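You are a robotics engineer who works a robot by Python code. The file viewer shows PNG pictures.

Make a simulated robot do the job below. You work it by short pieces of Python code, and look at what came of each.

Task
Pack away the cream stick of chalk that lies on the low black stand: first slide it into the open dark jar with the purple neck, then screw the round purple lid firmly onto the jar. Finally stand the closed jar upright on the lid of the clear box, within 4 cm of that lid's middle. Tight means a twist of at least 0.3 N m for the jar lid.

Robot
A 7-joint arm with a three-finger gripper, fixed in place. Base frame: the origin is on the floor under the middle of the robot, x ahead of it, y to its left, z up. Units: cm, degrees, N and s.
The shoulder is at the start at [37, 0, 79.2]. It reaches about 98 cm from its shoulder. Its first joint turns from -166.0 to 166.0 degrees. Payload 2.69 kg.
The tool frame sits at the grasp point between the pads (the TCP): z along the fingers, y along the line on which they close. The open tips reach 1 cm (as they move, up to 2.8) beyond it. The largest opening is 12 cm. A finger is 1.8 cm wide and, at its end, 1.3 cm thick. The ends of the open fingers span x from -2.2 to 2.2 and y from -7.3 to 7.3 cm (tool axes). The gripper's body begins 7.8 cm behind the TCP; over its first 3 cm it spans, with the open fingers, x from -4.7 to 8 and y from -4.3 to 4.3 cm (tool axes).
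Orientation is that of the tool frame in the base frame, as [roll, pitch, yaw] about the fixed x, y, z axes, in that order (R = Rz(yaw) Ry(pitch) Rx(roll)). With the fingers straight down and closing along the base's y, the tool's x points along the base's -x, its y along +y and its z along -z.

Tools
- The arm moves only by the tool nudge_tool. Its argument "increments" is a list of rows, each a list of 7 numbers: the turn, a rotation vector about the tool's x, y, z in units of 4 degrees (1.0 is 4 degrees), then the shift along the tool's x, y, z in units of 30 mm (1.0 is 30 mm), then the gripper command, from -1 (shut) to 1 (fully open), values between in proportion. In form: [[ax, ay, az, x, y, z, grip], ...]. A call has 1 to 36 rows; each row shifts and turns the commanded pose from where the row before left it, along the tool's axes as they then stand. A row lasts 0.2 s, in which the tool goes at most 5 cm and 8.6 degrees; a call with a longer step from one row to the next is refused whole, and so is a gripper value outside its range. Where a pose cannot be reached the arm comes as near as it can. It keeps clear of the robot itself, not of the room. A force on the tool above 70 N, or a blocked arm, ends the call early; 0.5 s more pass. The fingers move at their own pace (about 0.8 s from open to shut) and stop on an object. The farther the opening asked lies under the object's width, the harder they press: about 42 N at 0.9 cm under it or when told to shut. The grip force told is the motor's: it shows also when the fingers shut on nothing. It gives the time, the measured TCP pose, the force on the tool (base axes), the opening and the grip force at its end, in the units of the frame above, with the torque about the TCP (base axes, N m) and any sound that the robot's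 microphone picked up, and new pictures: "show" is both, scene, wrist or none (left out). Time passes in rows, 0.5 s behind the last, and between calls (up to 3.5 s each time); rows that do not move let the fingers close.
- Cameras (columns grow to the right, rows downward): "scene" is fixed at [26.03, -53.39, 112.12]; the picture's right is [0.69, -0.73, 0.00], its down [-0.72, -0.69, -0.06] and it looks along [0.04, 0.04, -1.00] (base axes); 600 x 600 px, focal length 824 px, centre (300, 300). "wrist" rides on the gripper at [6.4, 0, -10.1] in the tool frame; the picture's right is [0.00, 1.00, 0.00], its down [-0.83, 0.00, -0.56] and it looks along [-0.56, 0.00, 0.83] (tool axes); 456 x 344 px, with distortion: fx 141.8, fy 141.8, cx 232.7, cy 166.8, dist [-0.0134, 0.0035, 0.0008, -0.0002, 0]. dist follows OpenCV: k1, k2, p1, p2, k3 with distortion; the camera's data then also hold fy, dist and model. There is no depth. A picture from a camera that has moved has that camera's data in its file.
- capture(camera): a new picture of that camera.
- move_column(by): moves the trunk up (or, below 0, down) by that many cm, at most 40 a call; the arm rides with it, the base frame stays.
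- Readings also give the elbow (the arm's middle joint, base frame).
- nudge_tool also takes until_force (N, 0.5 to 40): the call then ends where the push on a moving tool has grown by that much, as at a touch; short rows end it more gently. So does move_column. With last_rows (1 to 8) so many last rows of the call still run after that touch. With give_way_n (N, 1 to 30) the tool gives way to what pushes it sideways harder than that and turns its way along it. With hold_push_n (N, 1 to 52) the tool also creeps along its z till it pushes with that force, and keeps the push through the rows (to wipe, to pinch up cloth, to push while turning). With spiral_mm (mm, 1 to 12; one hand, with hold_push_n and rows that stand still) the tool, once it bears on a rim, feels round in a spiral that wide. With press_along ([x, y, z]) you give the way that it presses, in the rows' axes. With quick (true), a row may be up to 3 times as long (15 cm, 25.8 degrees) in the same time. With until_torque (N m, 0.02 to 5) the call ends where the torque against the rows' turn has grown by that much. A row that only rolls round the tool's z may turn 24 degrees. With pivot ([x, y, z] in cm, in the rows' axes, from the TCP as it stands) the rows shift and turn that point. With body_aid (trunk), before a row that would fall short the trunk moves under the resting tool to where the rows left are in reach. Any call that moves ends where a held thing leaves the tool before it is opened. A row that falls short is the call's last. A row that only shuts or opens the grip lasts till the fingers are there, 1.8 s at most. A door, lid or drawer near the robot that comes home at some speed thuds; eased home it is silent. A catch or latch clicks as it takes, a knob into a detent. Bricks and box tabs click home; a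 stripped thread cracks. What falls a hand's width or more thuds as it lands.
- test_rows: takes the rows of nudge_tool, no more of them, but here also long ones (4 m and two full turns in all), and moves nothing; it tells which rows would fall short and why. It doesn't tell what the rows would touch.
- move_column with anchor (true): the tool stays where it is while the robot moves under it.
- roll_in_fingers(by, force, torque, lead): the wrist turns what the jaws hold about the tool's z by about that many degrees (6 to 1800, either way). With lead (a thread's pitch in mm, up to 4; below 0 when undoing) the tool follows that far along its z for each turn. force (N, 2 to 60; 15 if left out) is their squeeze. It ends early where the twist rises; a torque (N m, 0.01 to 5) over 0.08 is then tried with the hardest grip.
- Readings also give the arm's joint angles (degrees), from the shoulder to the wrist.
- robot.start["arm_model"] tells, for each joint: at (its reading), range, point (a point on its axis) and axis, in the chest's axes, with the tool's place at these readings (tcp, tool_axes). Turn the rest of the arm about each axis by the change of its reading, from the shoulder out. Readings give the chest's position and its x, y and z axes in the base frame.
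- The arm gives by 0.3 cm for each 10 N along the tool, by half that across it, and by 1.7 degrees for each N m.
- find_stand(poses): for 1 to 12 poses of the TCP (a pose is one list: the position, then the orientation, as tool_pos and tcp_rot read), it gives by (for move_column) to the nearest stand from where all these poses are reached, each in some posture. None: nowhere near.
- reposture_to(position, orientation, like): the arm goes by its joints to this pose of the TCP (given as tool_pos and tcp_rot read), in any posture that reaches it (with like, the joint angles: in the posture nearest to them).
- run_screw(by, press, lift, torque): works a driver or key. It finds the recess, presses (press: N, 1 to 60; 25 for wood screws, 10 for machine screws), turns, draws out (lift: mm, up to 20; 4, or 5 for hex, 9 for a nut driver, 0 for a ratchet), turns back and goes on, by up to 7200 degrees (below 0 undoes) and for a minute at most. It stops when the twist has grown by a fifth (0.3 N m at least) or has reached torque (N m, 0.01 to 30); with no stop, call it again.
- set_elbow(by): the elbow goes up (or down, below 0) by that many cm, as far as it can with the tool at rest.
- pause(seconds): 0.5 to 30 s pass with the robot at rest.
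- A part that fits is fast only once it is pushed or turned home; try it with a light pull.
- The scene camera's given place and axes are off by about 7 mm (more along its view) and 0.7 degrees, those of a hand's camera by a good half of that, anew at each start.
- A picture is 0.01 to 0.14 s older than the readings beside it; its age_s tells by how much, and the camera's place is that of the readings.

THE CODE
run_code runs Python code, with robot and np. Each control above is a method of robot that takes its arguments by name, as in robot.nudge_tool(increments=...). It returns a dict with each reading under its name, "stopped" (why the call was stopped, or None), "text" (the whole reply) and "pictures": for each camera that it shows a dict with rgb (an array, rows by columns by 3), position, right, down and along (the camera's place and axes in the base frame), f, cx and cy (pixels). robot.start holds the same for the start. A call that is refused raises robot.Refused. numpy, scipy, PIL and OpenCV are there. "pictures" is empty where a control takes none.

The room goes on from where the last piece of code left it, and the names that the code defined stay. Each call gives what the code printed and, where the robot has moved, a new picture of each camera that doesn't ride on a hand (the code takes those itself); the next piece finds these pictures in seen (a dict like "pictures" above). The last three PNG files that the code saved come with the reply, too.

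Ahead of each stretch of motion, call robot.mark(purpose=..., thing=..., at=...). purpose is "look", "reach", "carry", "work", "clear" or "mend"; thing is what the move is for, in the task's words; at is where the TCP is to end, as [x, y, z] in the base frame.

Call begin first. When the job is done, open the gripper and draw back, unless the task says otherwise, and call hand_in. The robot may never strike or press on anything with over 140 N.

Request:
begin()

```text
The code runs in /workdir/runs/start0.
time_s: 0.0
tool_pos: [34.78, -35.84, 52.22]
tcp_rot: [180.0, 0.0, 180.0]
wrist_force: [-0.4, 0.1, -0.1]
wrist_torque: [0.03, 0.01, -0.02]
opening: 12.0
gripper_force: 0.1
joint angles: [104.0, 35.0, 12.0, 134.4, -31.6, 13.1, -63.2]
elbow: [31.58, -25.04, 109.42]
trunk travel left (down, up): [-8.9, 49.7]
chest position: [37.07, -0.1, 79.0]
chest axes: [[1.0, -0.0004, -0.0009], [0.0004, 1.0, 0.0006], [0.0009, -0.0006, 1.0]]
at 0 s; pictures: scene
```

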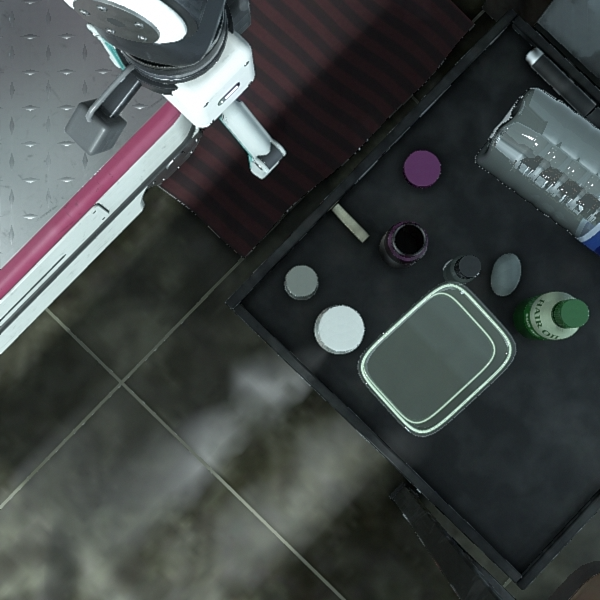

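```python
import numpy as np, cv2
from PIL import Image
s=robot.start
for k,v in s.items():
    if k not in('pictures',): print(k,v)
sc=robot.capture(camera='scene'); wr=robot.capture(camera='wrist')
print(sc['text']); print(wr['text'])
S0=sc['pictures']['scene']; W0=wr['pictures']['wrist']
for p in (S0,W0):
    print({k:v for k,v in p.items() if k!='rgb'})
Image.fromarray(S0['rgb'][100:460,240:600]).resize((1260,1260),Image.BICUBIC).save('s.png')
Image.fromarray(W0['rgb']).resize((1368,1032),Image.BICUBIC).save('w.png')
```

```text
stopped None
text time_s: 0.0
tool_pos: [34.78, -35.84, 52.22]
tcp_rot: [180.0, 0.0, 180.0]
wrist_force: [-0.4, 0.1, -0.1]
wrist_torque: [0.03, 0.01, -0.02]
opening: 12.0
gripper_force: 0.1
joint angles: [104.0, 35.0, 12.0, 134.4, -31.6, 13.1, -63.2]
elbow: [31.58, -25.04, 109.42]
trunk travel left (down, up): [-8.9, 49.7]
chest position: [37.07, -0.1, 79.0]
chest axes: [[1.0, -0.0004, -0.0009], [0.0004, 1.0, 0.0006], [0.0009, -0.0006, 1.0]]
time_s 0.0
tool_pos [34.78, -35.84, 52.22]
tcp_rot [180.0, 0.0, 180.0]
wrist_force [-0.4, 0.1, -0.1]
wrist_torque [0.03, 0.01, -0.02]
opening 12.0
gripper_force 0.1
joint angles [104.0, 35.0, 12.0, 134.4, -31.6, 13.1, -63.2]
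elbow [31.58, -25.04, 109.42]
trunk travel left (down, up) [-8.9, 49.7]
chest position [37.07, -0.1, 79.0]
chest axes [[1.0, -0.0004, -0.0009], [0.0004, 1.0, 0.0006], [0.0009, -0.0006, 1.0]]
arm_model {'at': [104.01, 35.04, 11.95, 134.35, -31.65, 13.09, -63.17], 'range': [[-164.0, 164.0], [-84.0, 118.0], [-147.0, 147.0], [2.0, 147.0], [-164.0, 164.0], [-115.0, 115.0], [-172.0, 172.0]], 'point': [[-0.06, 0.04, -15.62], [-0.07, 0.05, 0.16], [-1.72, -6.5, 9.79], [-5.53, -24.97, 30.12], [-4.74, -30.99, 20.02], [-2.3, -35.78, -3.01], [-2.3, -35.78, -10.01]], 'axis': [[0.0009, -0.0006, -1.0], [0.9703, -0.242, 0.0011], [-0.1397, -0.5566, 0.8189], [0.9902, -0.0722, 0.1199], [0.1031, -0.2027, -0.9738], [0.8926, 0.4509, 0.0007], [0.001, -0.0006, -1.0]], 'slides': [False, False, False, False, False, False, False], 'tcp': [-2.28, -35.79, -26.55], 'tool_axes': [[-1.0, 0.0004, -0.001], [0.0004, 1.0, -0.0006], [0.001, -0.0006, -1.0]]}
taken
taken
{'position': array([ 26.03, -53.39, 112.12]), 'right': array([ 0.6875, -0.7262,  0.    ]), 'down': array([-0.7248, -0.6862, -0.0615]), 'along': array([ 0.0446,  0.0423, -0.9981]), 'f': 824.2, 'cx': 300.0, 'cy': 300.0, 'age_s': 0.018}
{'position': array([ 28.31, -35.95,  62.49]), 'right': array([-0.0017,  1.    ,  0.0016]), 'down': array([8.320e-01, 5.000e-04, 5.547e-01]), 'along': array([ 0.5547,  0.0023, -0.832 ]), 'f': 141.8, 'cx': 232.7, 'cy': 166.8, 'fy': 141.8, 'dist': array([-0.0134,  0.0035,  0.0008, -0.0002,  0.    ]), 'model': 'radial', 'age_s': 0.043}
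at 0 s; pictures: s.png, w.png
```

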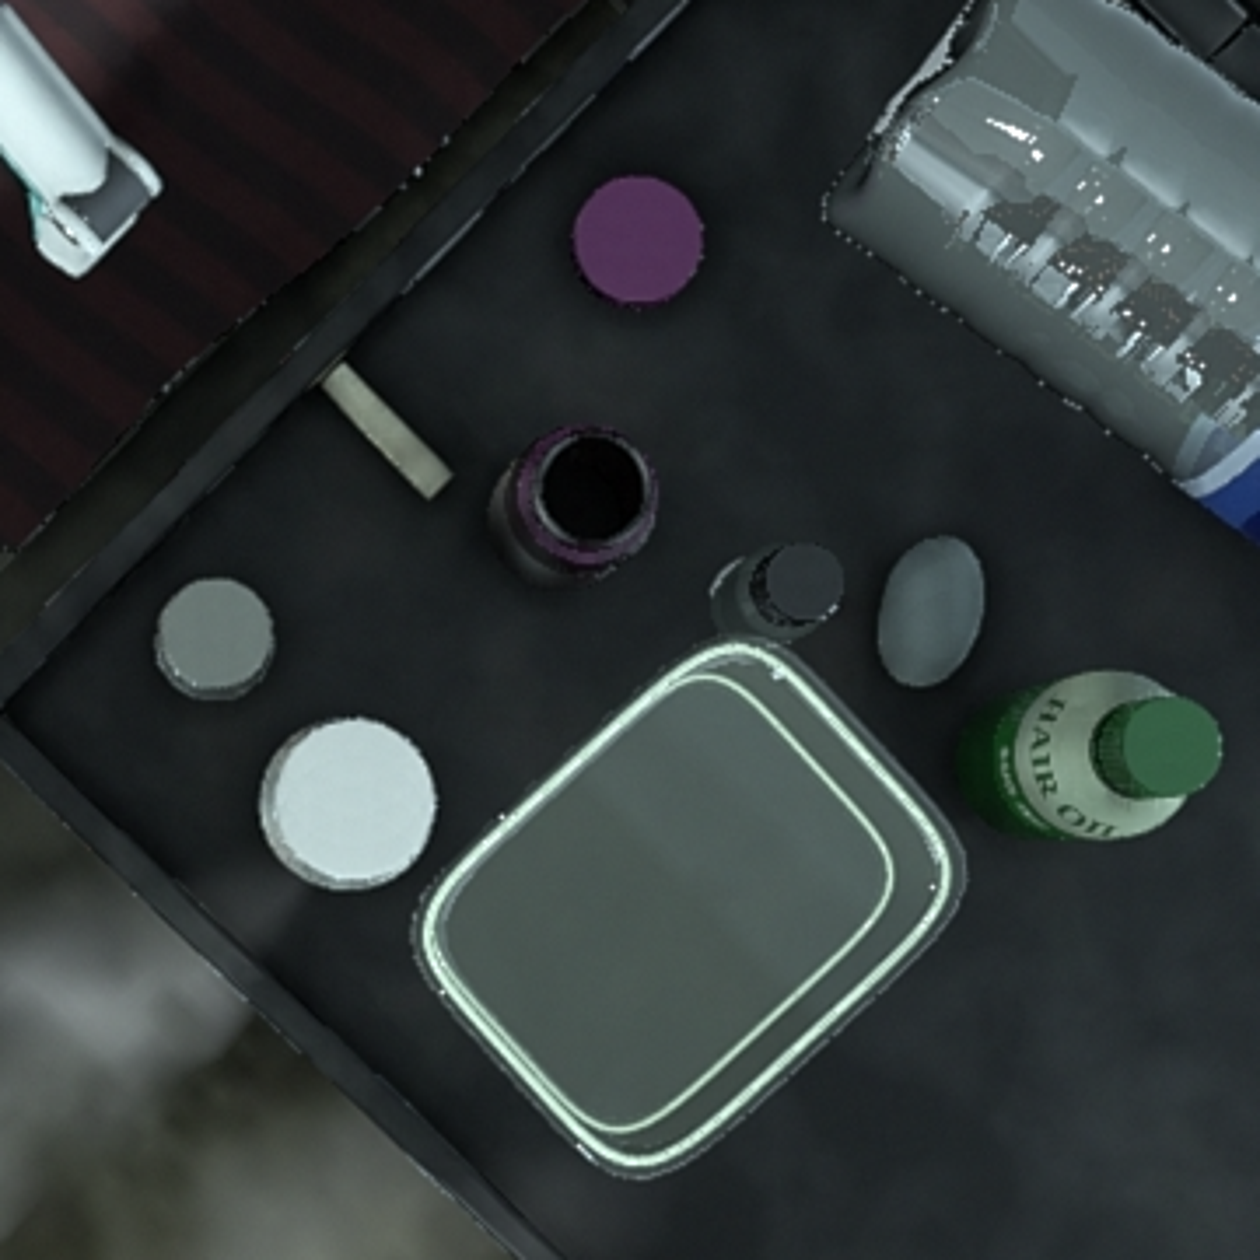

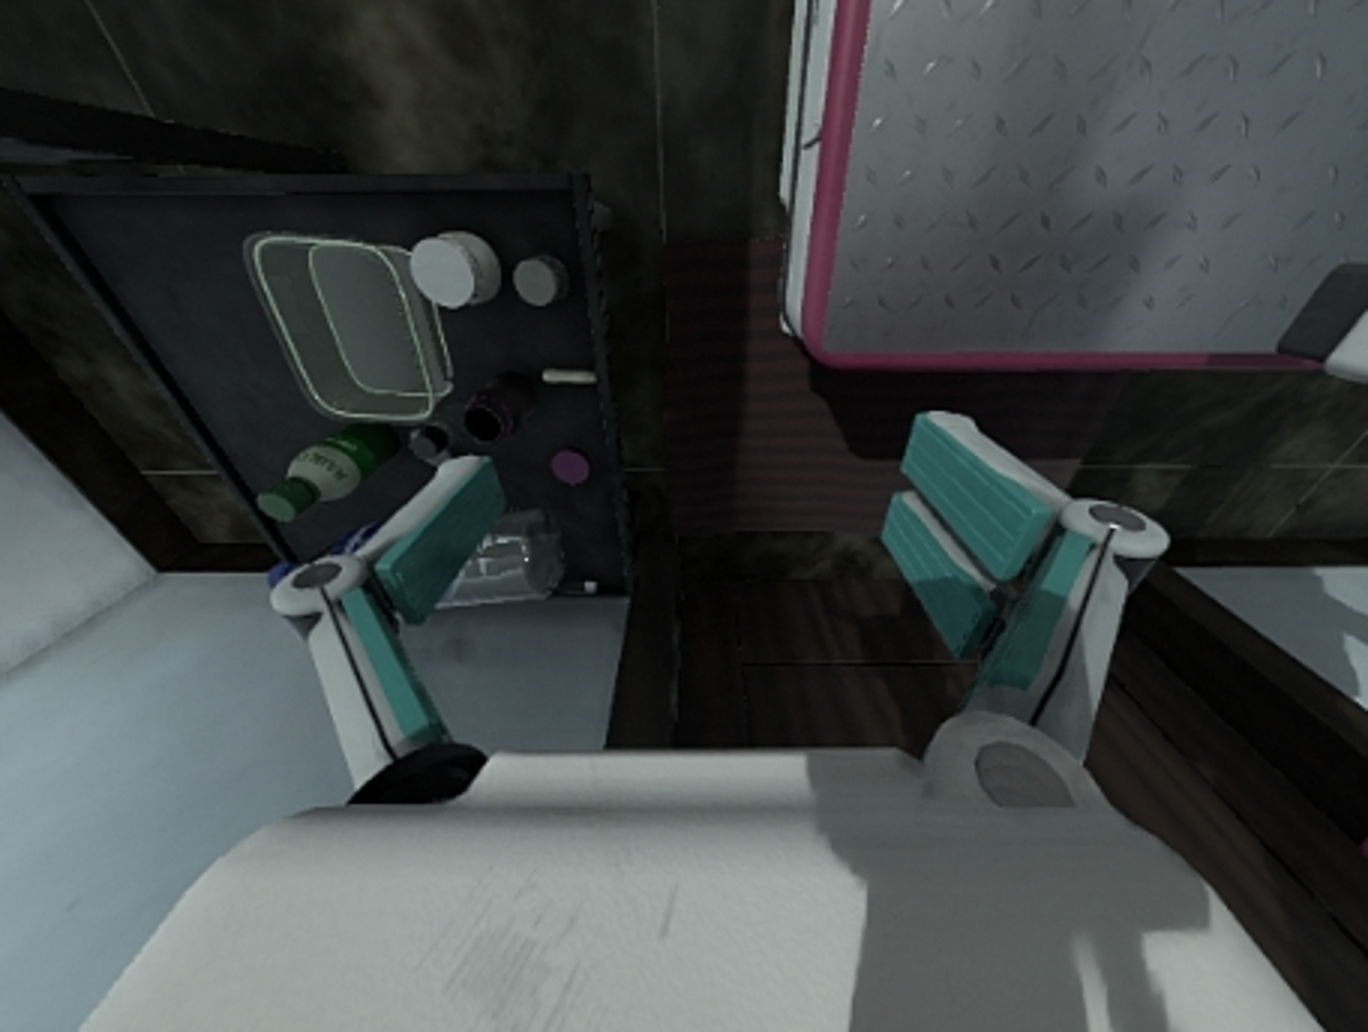

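```python
from PIL import ImageDraw
def zoom(p,box,sc,name,gam=0.6,grid=10,marks=()):
    rgb=p['rgb'] if isinstance(p,dict) else p
    x0,y0,x1,y1=box
    a=rgb[y0:y1,x0:x1].astype(float)/255
    a=(a**gam*255).astype(np.uint8)
    im=Image.fromarray(a).resize(((x1-x0)*sc,(y1-y0)*sc),Image.BICUBIC)
    d=ImageDraw.Draw(im)
    if grid:
        for x in range((x0//grid+1)*grid,x1,grid):
            X=(x-x0+.5)*sc; d.line([X,0,X,8],fill=(255,255,0)); d.text((X+2,8),str(x),fill=(255,255,0))
            for y in range((y0//grid+1)*grid,y1,grid):
                Y=(y-y0+.5)*sc; d.ellipse([X-1,Y-1,X+1,Y+1],fill=(255,255,0))
        for y in range((y0//grid+1)*grid,y1,grid):
            Y=(y-y0+.5)*sc; d.line([0,Y,8,Y],fill=(255,255,0)); d.text((10,Y-4),str(y),fill=(255,255,0))
    for m in marks:
        X=(m[0]-x0+.5)*sc;Y=(m[1]-y0+.5)*sc
        d.ellipse([X-1.5,Y-1.5,X+1.5,Y+1.5],fill=(255,0,0))
    im.save(name)
def ray(p,uv):
    if 'dist' in p:
        K=np.array([[p['f'],0,p['cx']],[0,p['fy'],p['cy']],[0,0,1]])
        x,y=cv2.undistortPoints(np.array([[uv]],float),K,np.array(p['dist']))[0,0]
    else:
        x=(uv[0]-p['cx'])/p['f'];y=(uv[1]-p['cy'])/p['f']
    d=x*np.array(p['right'])+y*np.array(p['down'])+np.array(p['along'])
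    return np.array(p['position']),d/np.linalg.norm(d)
def proj(p,X):
    X=np.atleast_2d(X)-np.array(p['position'])
    z=X@np.array(p['along']);x=X@np.array(p['right'])/z;y=X@np.array(p['down'])/z
    if 'dist' in p:
        k1,k2,p1,p2,k3=p['dist'];r2=x*x+y*y;f=1+k1*r2+k2*r2*r2
        x,y=x*f+2*p1*x*y+p2*(r2+2*x*x),y*f+p1*(r2+2*y*y)+2*p2*x*y
    return np.c_[x*p['f']+p['cx'],y*p['f']+p['cy']]
def atz(p,uv,z):
    o,d=ray(p,uv);return o+d*(z-o[2])/d[2]
def tri(*obs):
    A=np.zeros((3,3));b=np.zeros(3);R=[]
    for p,uv in obs:
        o,d=ray(p,uv);M=np.eye(3)-np.outer(d,d);A+=M;b+=M@o;R.append((o,M))
    X=np.linalg.solve(A,b)
    return X.round(2),[round(float(np.linalg.norm(M@(X-o))),2) for o,M in R]
zoom(S0,(310,135,460,285),8,'s.png')
zoom(W0,(120,60,220,180),10,'w.png')
zoom(W0,(0,40,220,220),6,'w2.png',grid=20)
```

```text
at 0 s; pictures: s.png, w.png, w2.png
```

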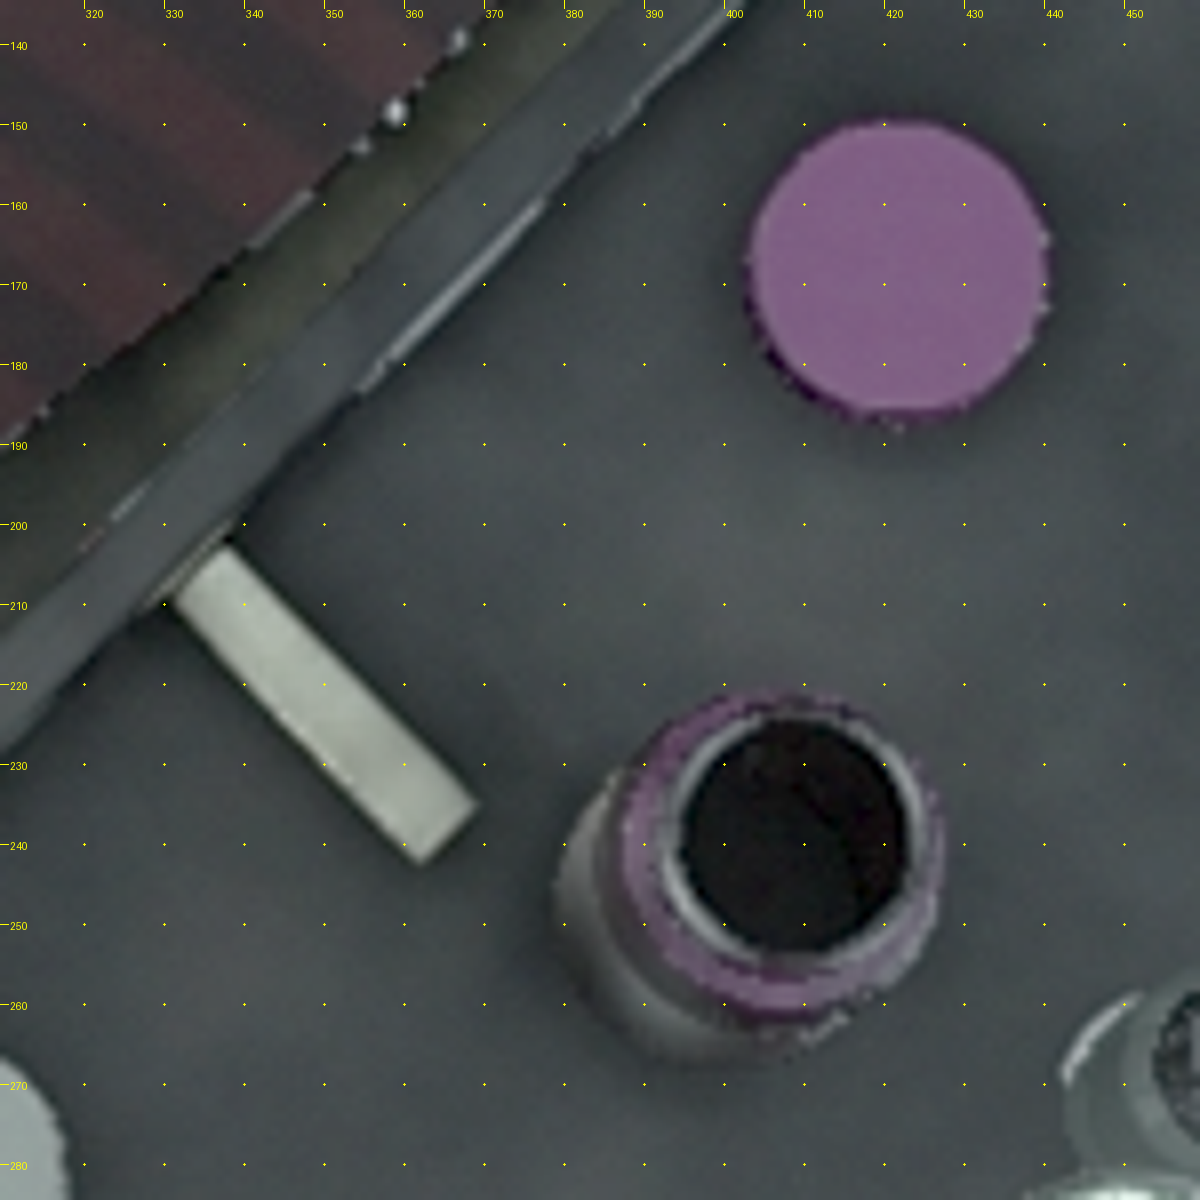

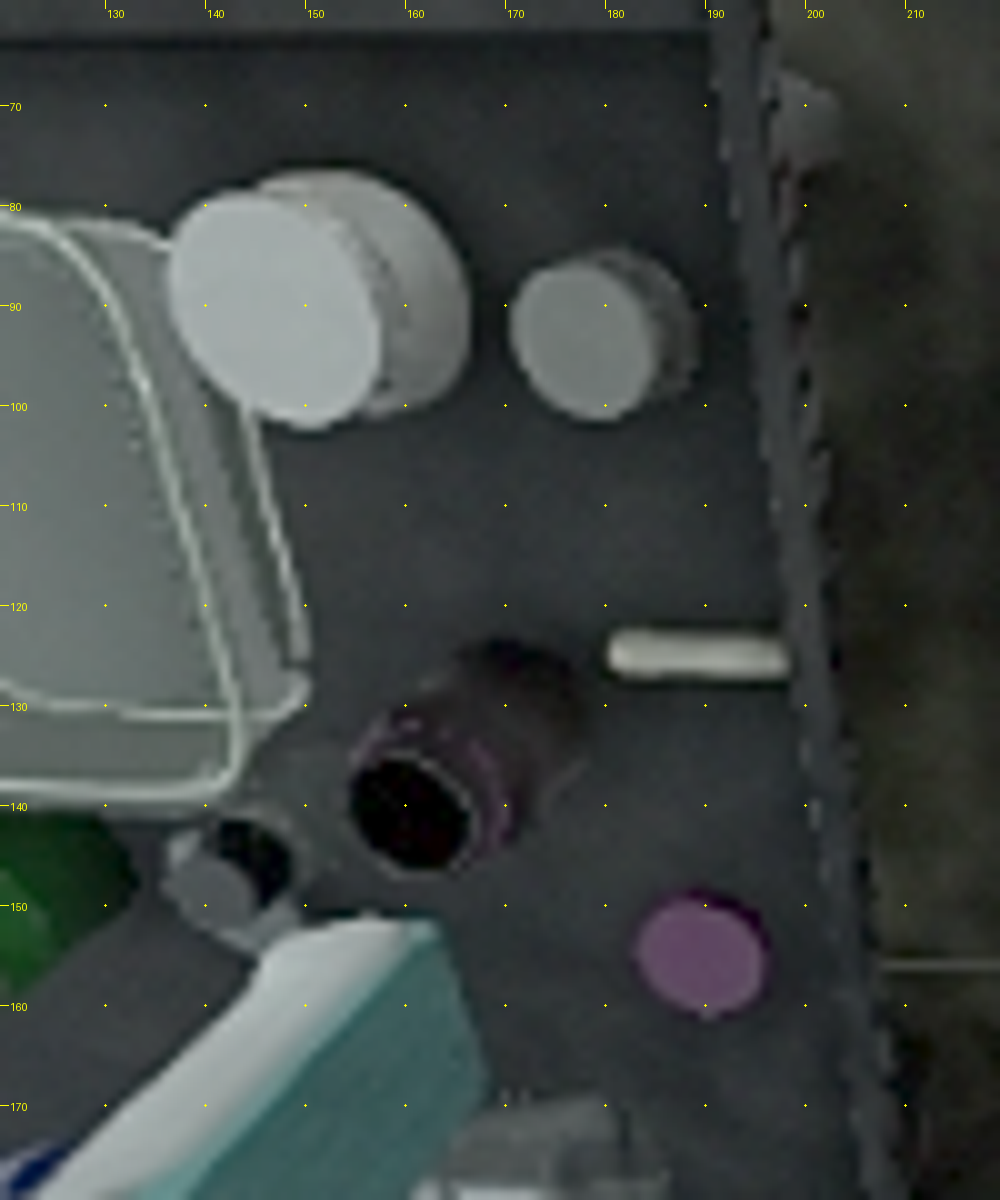

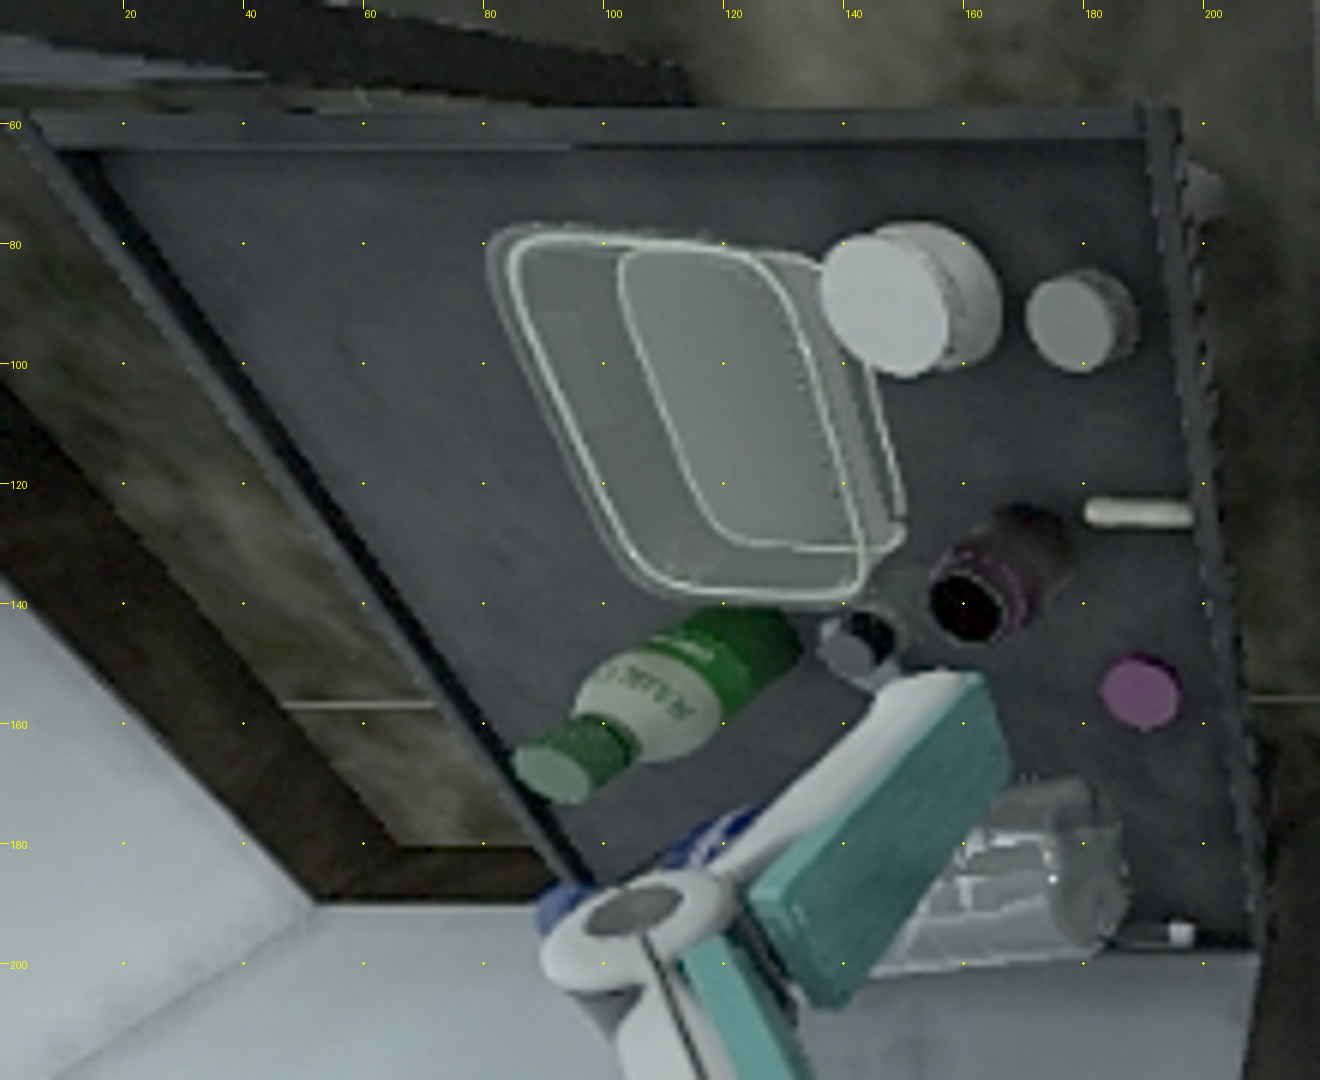

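```python
pairs={'lid':((421.7,167.5),(189.6,155.3)),
'mouth':((408.6,238.8),(160.5,140.9)),
'chalk_far':((365.3,238.5),(180.5,124.7)),
'chalk_near':((334.5,205.7),(198.5,125.3)),
'white':((341,329),(147,90.4)),
'grey':((301,280.7),(177.8,93.7)),
'green':((572,312.5),(91.5,169)),
'smallcap':((469,265.5),(140.8,148.8)),
'corner':((226,303),(196,57)),
'corner2':((521,591),(2,58)),
}
for k,(a,b) in pairs.items(): print(k,tri((S0,a),(W0,b)))
zoom(S0,(210,240,390,420),6,'s.png')
zoom(S0,(340,240,600,450),5,'s2.png')
zoom(S0,(380,0,600,260),5,'s3.png')
```

```text
lid (array([ 49.56, -49.26,  24.01]), [0.14, 0.14])
mouth (array([ 41.83, -53.47,  30.46]), [0.29, 0.29])
chalk_far (array([ 39.84, -50.11,  24.21]), [0.27, 0.27])
chalk_near (array([ 40.11, -45.27,  24.1 ]), [0.21, 0.21])
white (array([ 31.04, -54.88,  27.15]), [0.49, 0.49])
grey (array([ 31.83, -48.4 ,  26.58]), [0.45, 0.45])
green (array([ 46.58, -69.2 ,  35.21]), [0.52, 0.52])
smallcap (array([ 44.3 , -59.7 ,  29.56]), [0.39, 0.39])
corner (array([ 24.78, -44.05,  22.45]), [0.53, 0.53])
corner2 (array([ 24.58, -88.32,  21.97]), [0.93, 0.93])
at 0 s; pictures: s.png, s2.png, s3.png
```

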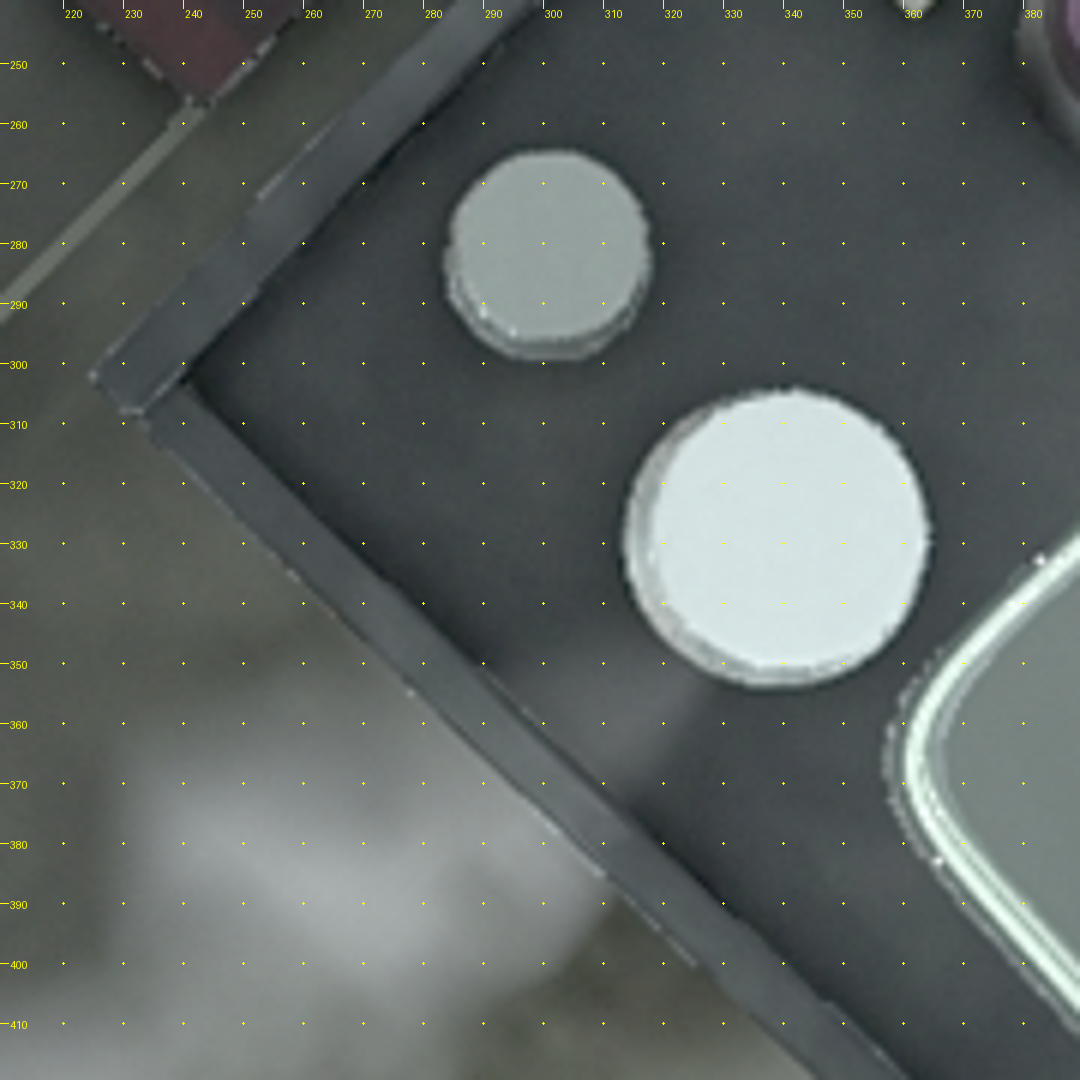

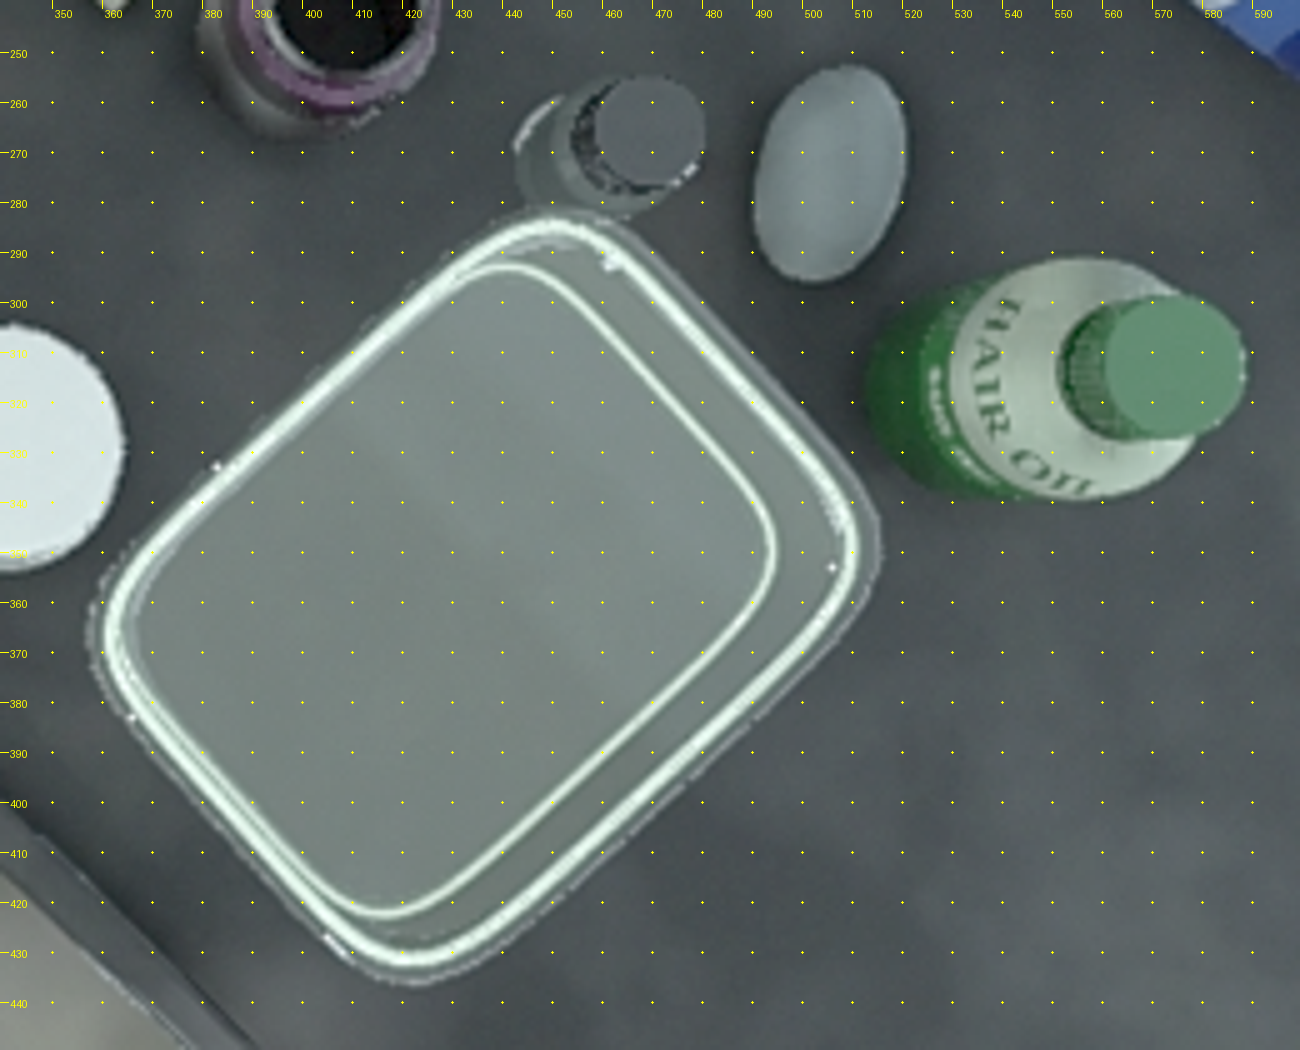

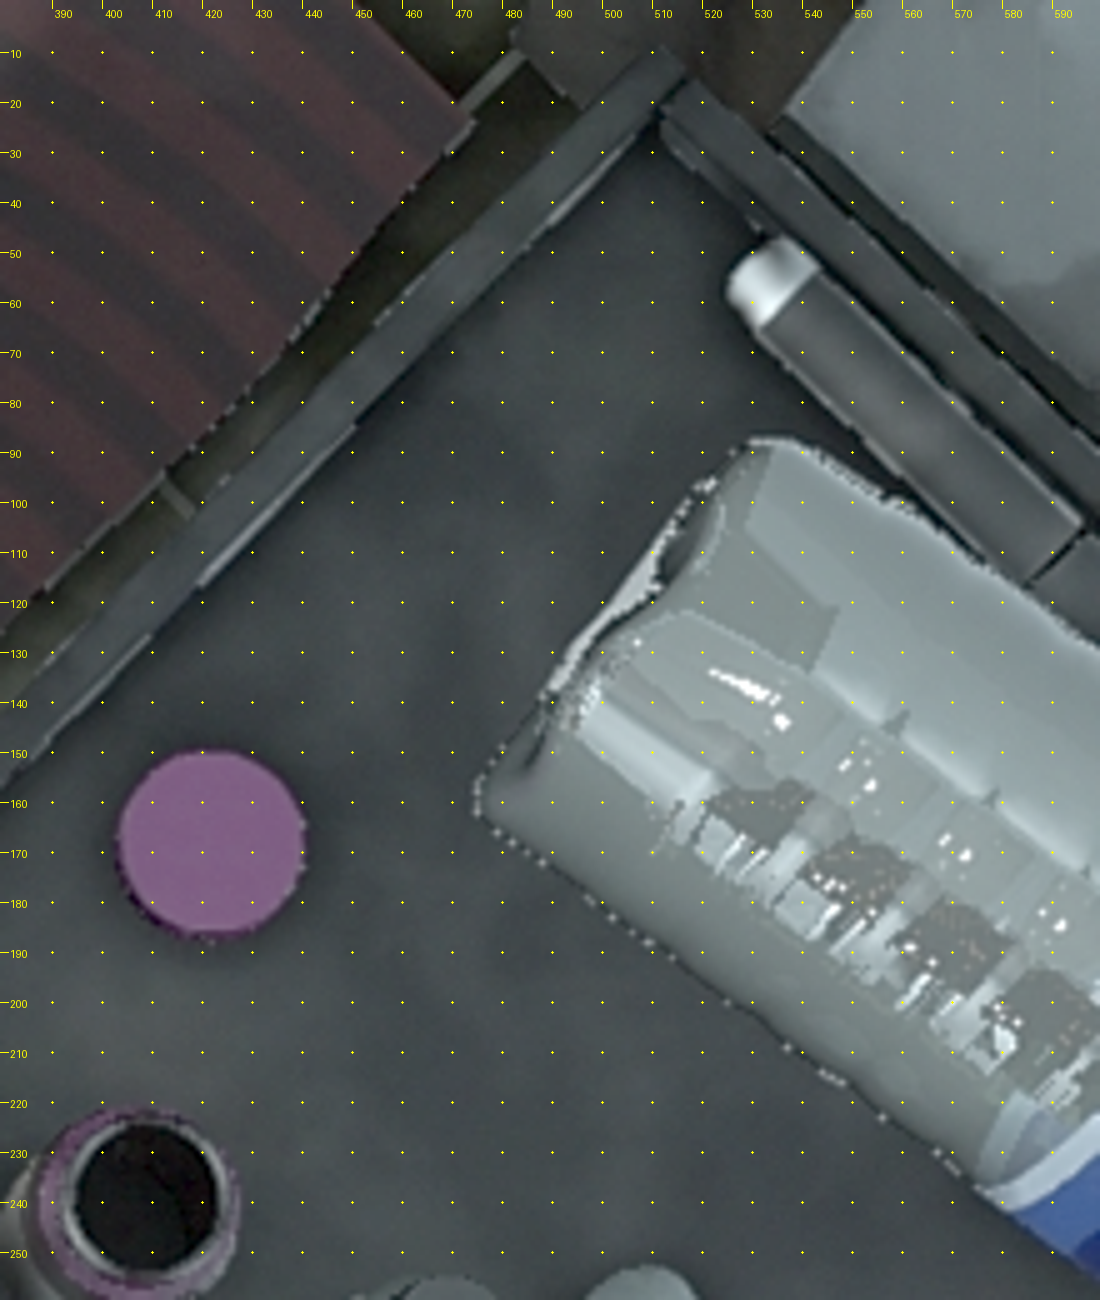

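```python
from scipy.spatial.transform import Rotation as Rot, Slerp
from scipy.optimize import least_squares
AM=robot.start['arm_model']
last=robot.start
def Rof(r): return Rot.from_euler('xyz',r['tcp_rot'],degrees=True).as_matrix()
def Pof(r): return np.array(r['tool_pos'],float)
def eul(R): return Rot.from_matrix(R).as_euler('xyz',degrees=True).round(2).tolist()
def Rdown(yaw,pitch=0,roll=0):
    # tool x at azimuth yaw when pointing down; pitch about tool y swings z toward tool x
    return (Rot.from_euler('xyz',[180,0,yaw],degrees=True)*Rot.from_euler('y',pitch,degrees=True)*Rot.from_euler('z',roll,degrees=True)).as_matrix()
def fk(q,chest=None):
    chest=np.array(last['chest position']) if chest is None else chest
    R=np.eye(3);t=np.zeros(3);pts=[]
    for i in range(7):
        a=np.array(AM['axis'][i]);a=a/np.linalg.norm(a);p=np.array(AM['point'][i])
        pts.append(R@p+t+chest)
        Ri=Rot.from_rotvec(a*np.radians(q[i]-AM['at'][i])).as_matrix()
        t=t+R@(p-Ri@p);R=R@Ri
    return R@np.array(AM['tcp'])+t+chest,R@np.array(AM['tool_axes']).T,pts
def gr(w): return float(np.clip(w/6-1,-1,1))
def rows_from(poses,p,R):
    rows=[]
    for (p1,R1,w) in poses:
        rv=Rot.from_matrix(R.T@R1).as_rotvec(degrees=True)/4
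        sh=R.T@(np.array(p1)-p)/3
        rows.append([*map(float,rv),*map(float,sh),gr(w)]);p=np.array(p1,float);R=R1
    return rows
def path(way,p,R,w,v=3.0,om=7.0,ease=True,smooth=1):
    # way: list of (pos,R,opening); corners are rounded, speed eased at both ends
    P=[p]+[np.array(a[0],float) for a in way];RR=[R]+[a[1] for a in way];W=[w]+[a[2] for a in way]
    T=[0]
    for i in range(len(way)):
        T.append(T[-1]+max(np.linalg.norm(P[i+1]-P[i])/v,np.degrees(Rot.from_matrix(RR[i].T@RR[i+1]).magnitude())/om,1e-3))
    n=int(np.ceil(T[-1]+(1 if ease else 0)))
    sp=np.ones(n)
    if ease and n>2: sp[0]=sp[-1]=.5
    ts=np.minimum(np.cumsum(sp)/sp.sum()*T[-1],T[-1])
    sl=Slerp(T,Rot.from_matrix(RR));P=np.array(P)
    pp=np.array([p]+[[np.interp(t,T,P[:,k]) for k in range(3)] for t in ts])
    if len(way)>1:
        for _ in range(smooth): pp[1:-1]=.25*pp[:-2]+.5*pp[1:-1]+.25*pp[2:]
    return [(pp[i+1],sl(t).as_matrix(),np.interp(t,T,W)) for i,t in enumerate(ts)]
print(fk(last['joint angles'])[:2])
p0,R0=Pof(last),Rof(last)
for az in (225,250,270,290,315,340):
    Ri=Rdown(az,68)
    tip=np.array([41.8,-53.5,33.0]);pi=tip-2.3*Ri[:,2]
    rows=rows_from([([40,-49,34],Rdown(270),4),([40,-49,26],Rdown(270),4),([40,-48,34],Rdown(270),1),(pi+[0,0,4],Ri,1),(pi,Ri,1)],p0,R0)
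    r=robot.test_rows(increments=rows);print(az,Ri[:,2].round(2),r['text'])
print(r.keys())
print('base corner',tri((S0,(196,112)),(W0,(270,121))))
```

```text
(array([ 34.83726795, -35.85820113,  52.4688096 ]), array([[-9.99999454e-01, -2.67154086e-04,  1.47727638e-03],
       [-2.66982058e-04,  1.00000018e+00, -2.89102154e-04],
       [-1.47695905e-03, -2.89896998e-04, -9.99999547e-01]]))
225 [-0.66 -0.66 -0.37] every row is in reach
250 [-0.32 -0.87 -0.37] every row is in reach
270 [-0.   -0.93 -0.37] every row is in reach
290 [ 0.32 -0.87 -0.37] every row is in reach
315 [ 0.66 -0.66 -0.37] every row is in reach
340 [ 0.87 -0.32 -0.37] every row is in reach
dict_keys(['stopped', 'text', 'every row is in reach', 'pictures'])
base corner (array([ 35.98, -29.48,  34.33]), [0.93, 0.93])
at 0 s; pictures: scene
```

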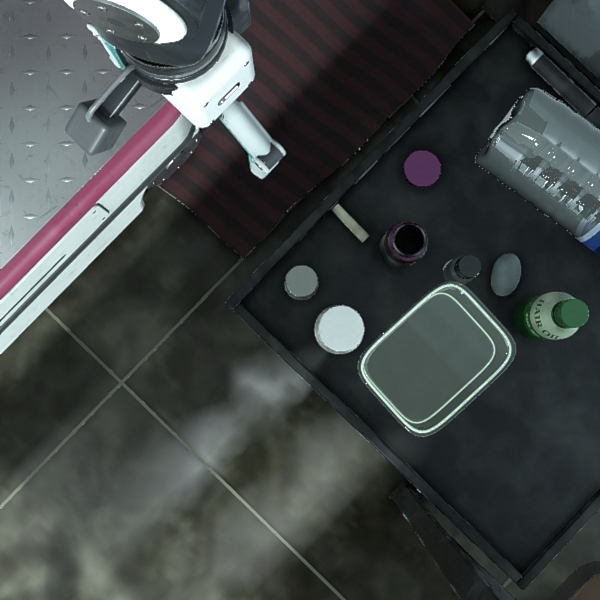

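```python
RG=np.array(AM['range'])
def ik(p,R,q0):
    def f(q):
        a,b,_=fk(q)
        return np.r_[(a-p)*10,Rot.from_matrix(R.T@b).as_rotvec(degrees=True)*4,(q-q0)*0.05]
    s=least_squares(f,np.clip(q0,RG[:,0]+.1,RG[:,1]-.1),bounds=(RG[:,0],RG[:,1]));return s.x,np.linalg.norm(s.fun[:6])
q=np.array(last['joint angles'])
for ps in path([([40,-49,36],Rdown(270),4),([40,-49,26],Rdown(270),4)],p0,R0,12):
    q,e=ik(ps[0],ps[1],q)
print('pick',q.round(0),e);qp=q
for az in (235,250,270,290,315):
    Ri=Rdown(az,68);pi=np.array([41.8,-53.5,33.0])-2.3*Ri[:,2];q=qp
    for ps in path([([40,-49,32],Rdown(270),4),(pi+[0,0,4],Ri,1),(pi,Ri,1)],np.array([40,-49,26.]),Rdown(270),1):
        q,e=ik(ps[0],ps[1],q)
    print(az,q.round(0),round(e,2),fk(q)[2][5].round(1))
# robot deck edge
for z in (25,30,35): print(z,atz(S0,(100,200),z).round(1),atz(W0,(276,60),z).round(1))
```

```text
pick [ 101.   81.   19.   91.  -68.   20. -122.] 0.0018497626064992879
235 [  89.   93.   27.  101. -140.   96.  -13.] 0.0 [ 55.5 -33.9  42.7]
250 [ 100.   96.   29.  109. -164.   98.  -22.] 0.0 [ 50.  -31.   42.7]
270 [  45.   98.  -28.  114. -153.   76.   43.] 0.0 [ 41.8 -29.5  42.7]
290 [ 164.  118.   60.  111. -164.   25. -131.] 68.53 [ 29.  -36.2  48.3]
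315 [ 164.  118.   55.  101. -148.   -2. -159.] 0.39 [ 24.8 -36.6  42.7]
25 [ 23.  -26.9  25. ] [ 26.  -26.7  25. ]
30 [ 23.2 -28.4  30. ] [ 26.3 -27.9  30. ]
35 [ 23.4 -29.9  35. ] [ 26.6 -29.1  35. ]
at 0 s; pictures: none, as the robot has not moved
```

```python
PICS=[('start',last,W0)]
cmdw=12
def brief(r):
    print({k:r.get(k) for k in ('time_s','stopped','tool_pos','tcp_rot','wrist_force','wrist_torque','opening','gripper_force','joint angles')})
def go(way,show='both',v=3.0,om=7.0,tag='',test=False,start=None,**kw):
    global last,cmdw
    p,R=(Pof(last),Rof(last)) if start is None else start
    rows=rows_from(path(way,p,R,cmdw,v,om),p,R)
    t=robot.test_rows(increments=rows)
    if test or 'every row is in reach' not in t['text']:
        print(len(rows),t['text']);return None
    if show: kw['show']=show
    r=robot.nudge_tool(increments=rows,**kw);last=r;cmdw=way[-1][2]
    if 'wrist' in r['pictures']: PICS.append((tag,r,r['pictures']['wrist']))
    print(r['text']);return r
robot.mark(purpose='reach',thing='cream stick of chalk',at=[40,-49.1,26])
r=go([([39.2,-47,39],Rdown(262),5)],tag='a1')
W1=r['pictures']['wrist'];S1=r['pictures']['scene']
zoom(W1,(0,0,456,344),3,'w.png',grid=20)
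```

```text
time_s: 4.1
tool_pos: [39.15, -46.84, 39.17]
tcp_rot: [-179.7, 0.0, -98.1]
wrist_force: [0.6, -0.2, -0.6]
wrist_torque: [0.0, 0.0, 0.01]
opening: 4.95
gripper_force: 0.1
joint angles: [106.1, 62.4, 23.1, 108.5, -62.2, 22.8, -116.7]
elbow: [28.24, -35.25, 94.28]
joints allow a turn about the tool's z of: [360.0, -60.0]
trunk travel left (down, up): [-8.9, 49.7]
chest position: [37.07, -0.1, 79.01]
chest axes: [[1.0, 0.0, -0.0009], [0.0, 1.0, 0.0009], [0.0009, -0.0009, 1.0]]
at 4 s; pictures: scene, w.png
```

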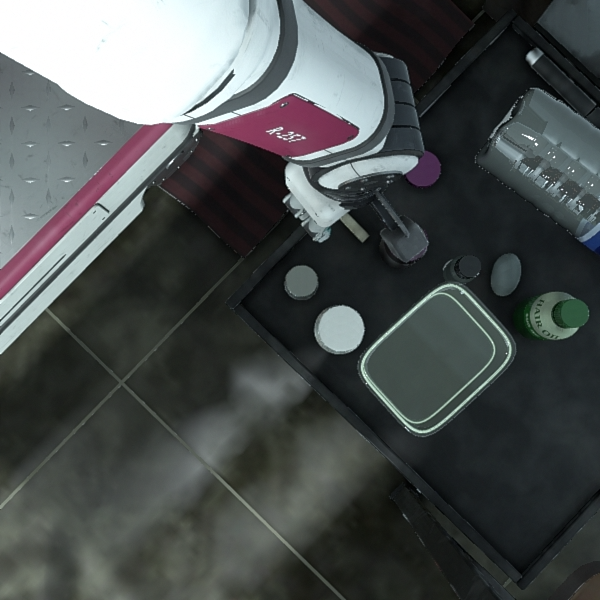

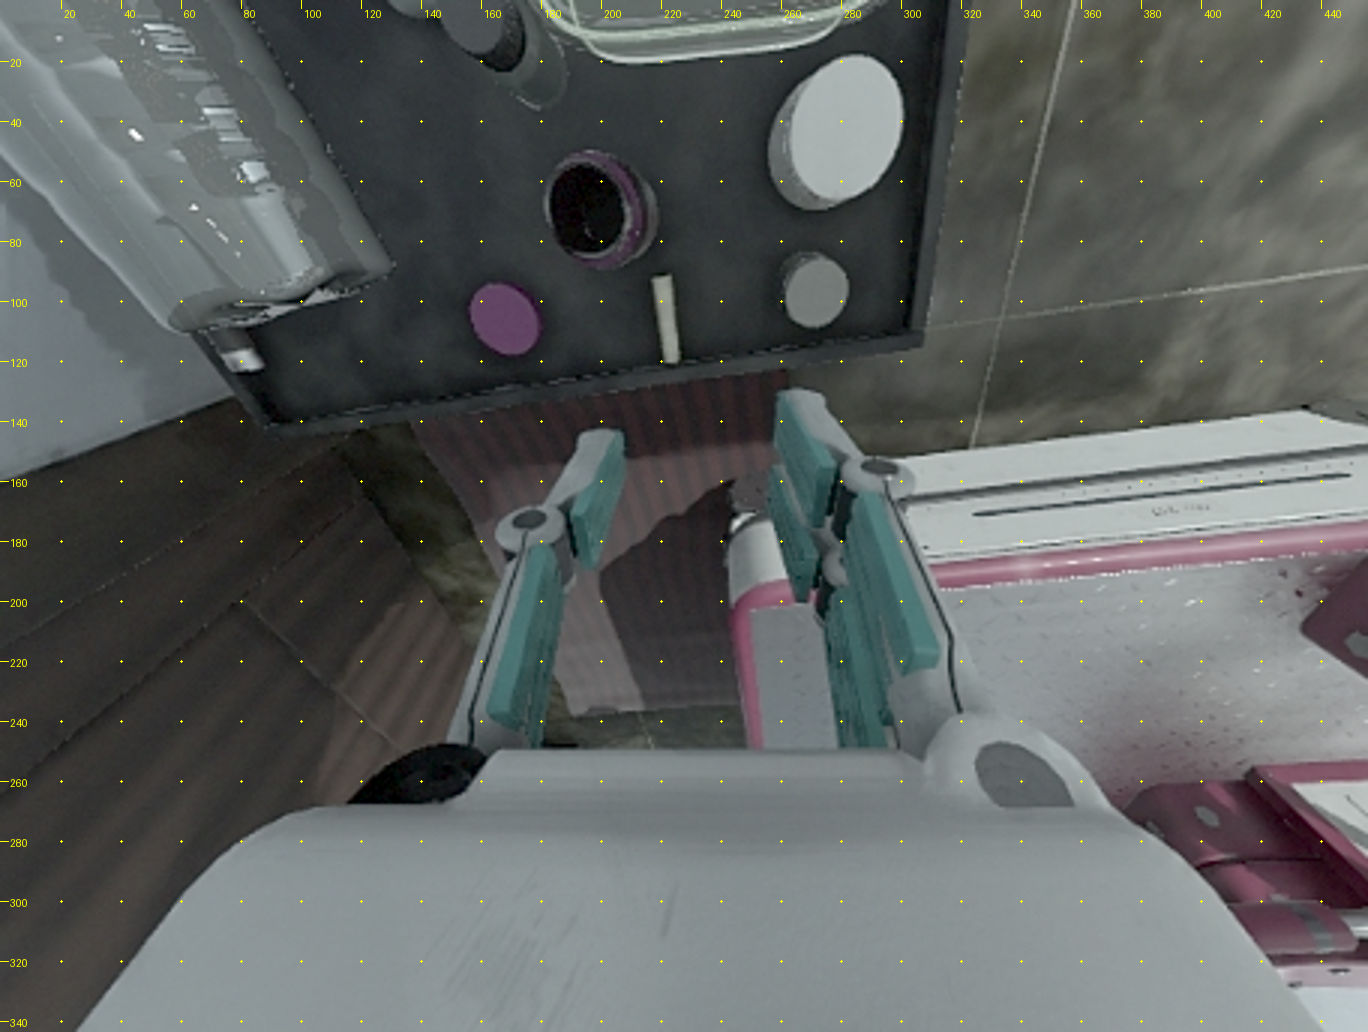

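```python
zoom(W1,(145,40,245,135),12,'w.png')
zoom(W1,(240,10,330,125),10,'w2.png')
zoom(W1,(160,120,310,220),8,'w3.png')
print({k:v for k,v in W1.items() if k!='rgb'})
print(Pof(last)+Rof(last)@np.array([6.4,0,-10.1]))
```

```text
{'position': array([ 38.18, -53.35,  49.31]), 'right': array([-0.9911,  0.1329, -0.0033]), 'down': array([0.1086, 0.8238, 0.5565]), 'along': array([ 0.0766,  0.5511, -0.8309]), 'f': 141.8, 'cx': 232.7, 'cy': 166.8, 'fy': 141.8, 'dist': array([-0.0134,  0.0035,  0.0008, -0.0002,  0.    ]), 'model': 'radial', 'age_s': 0.037}
[ 38.19587646 -53.1687001   49.26986155]
at 4 s; pictures: w.png, w2.png, w3.png
```

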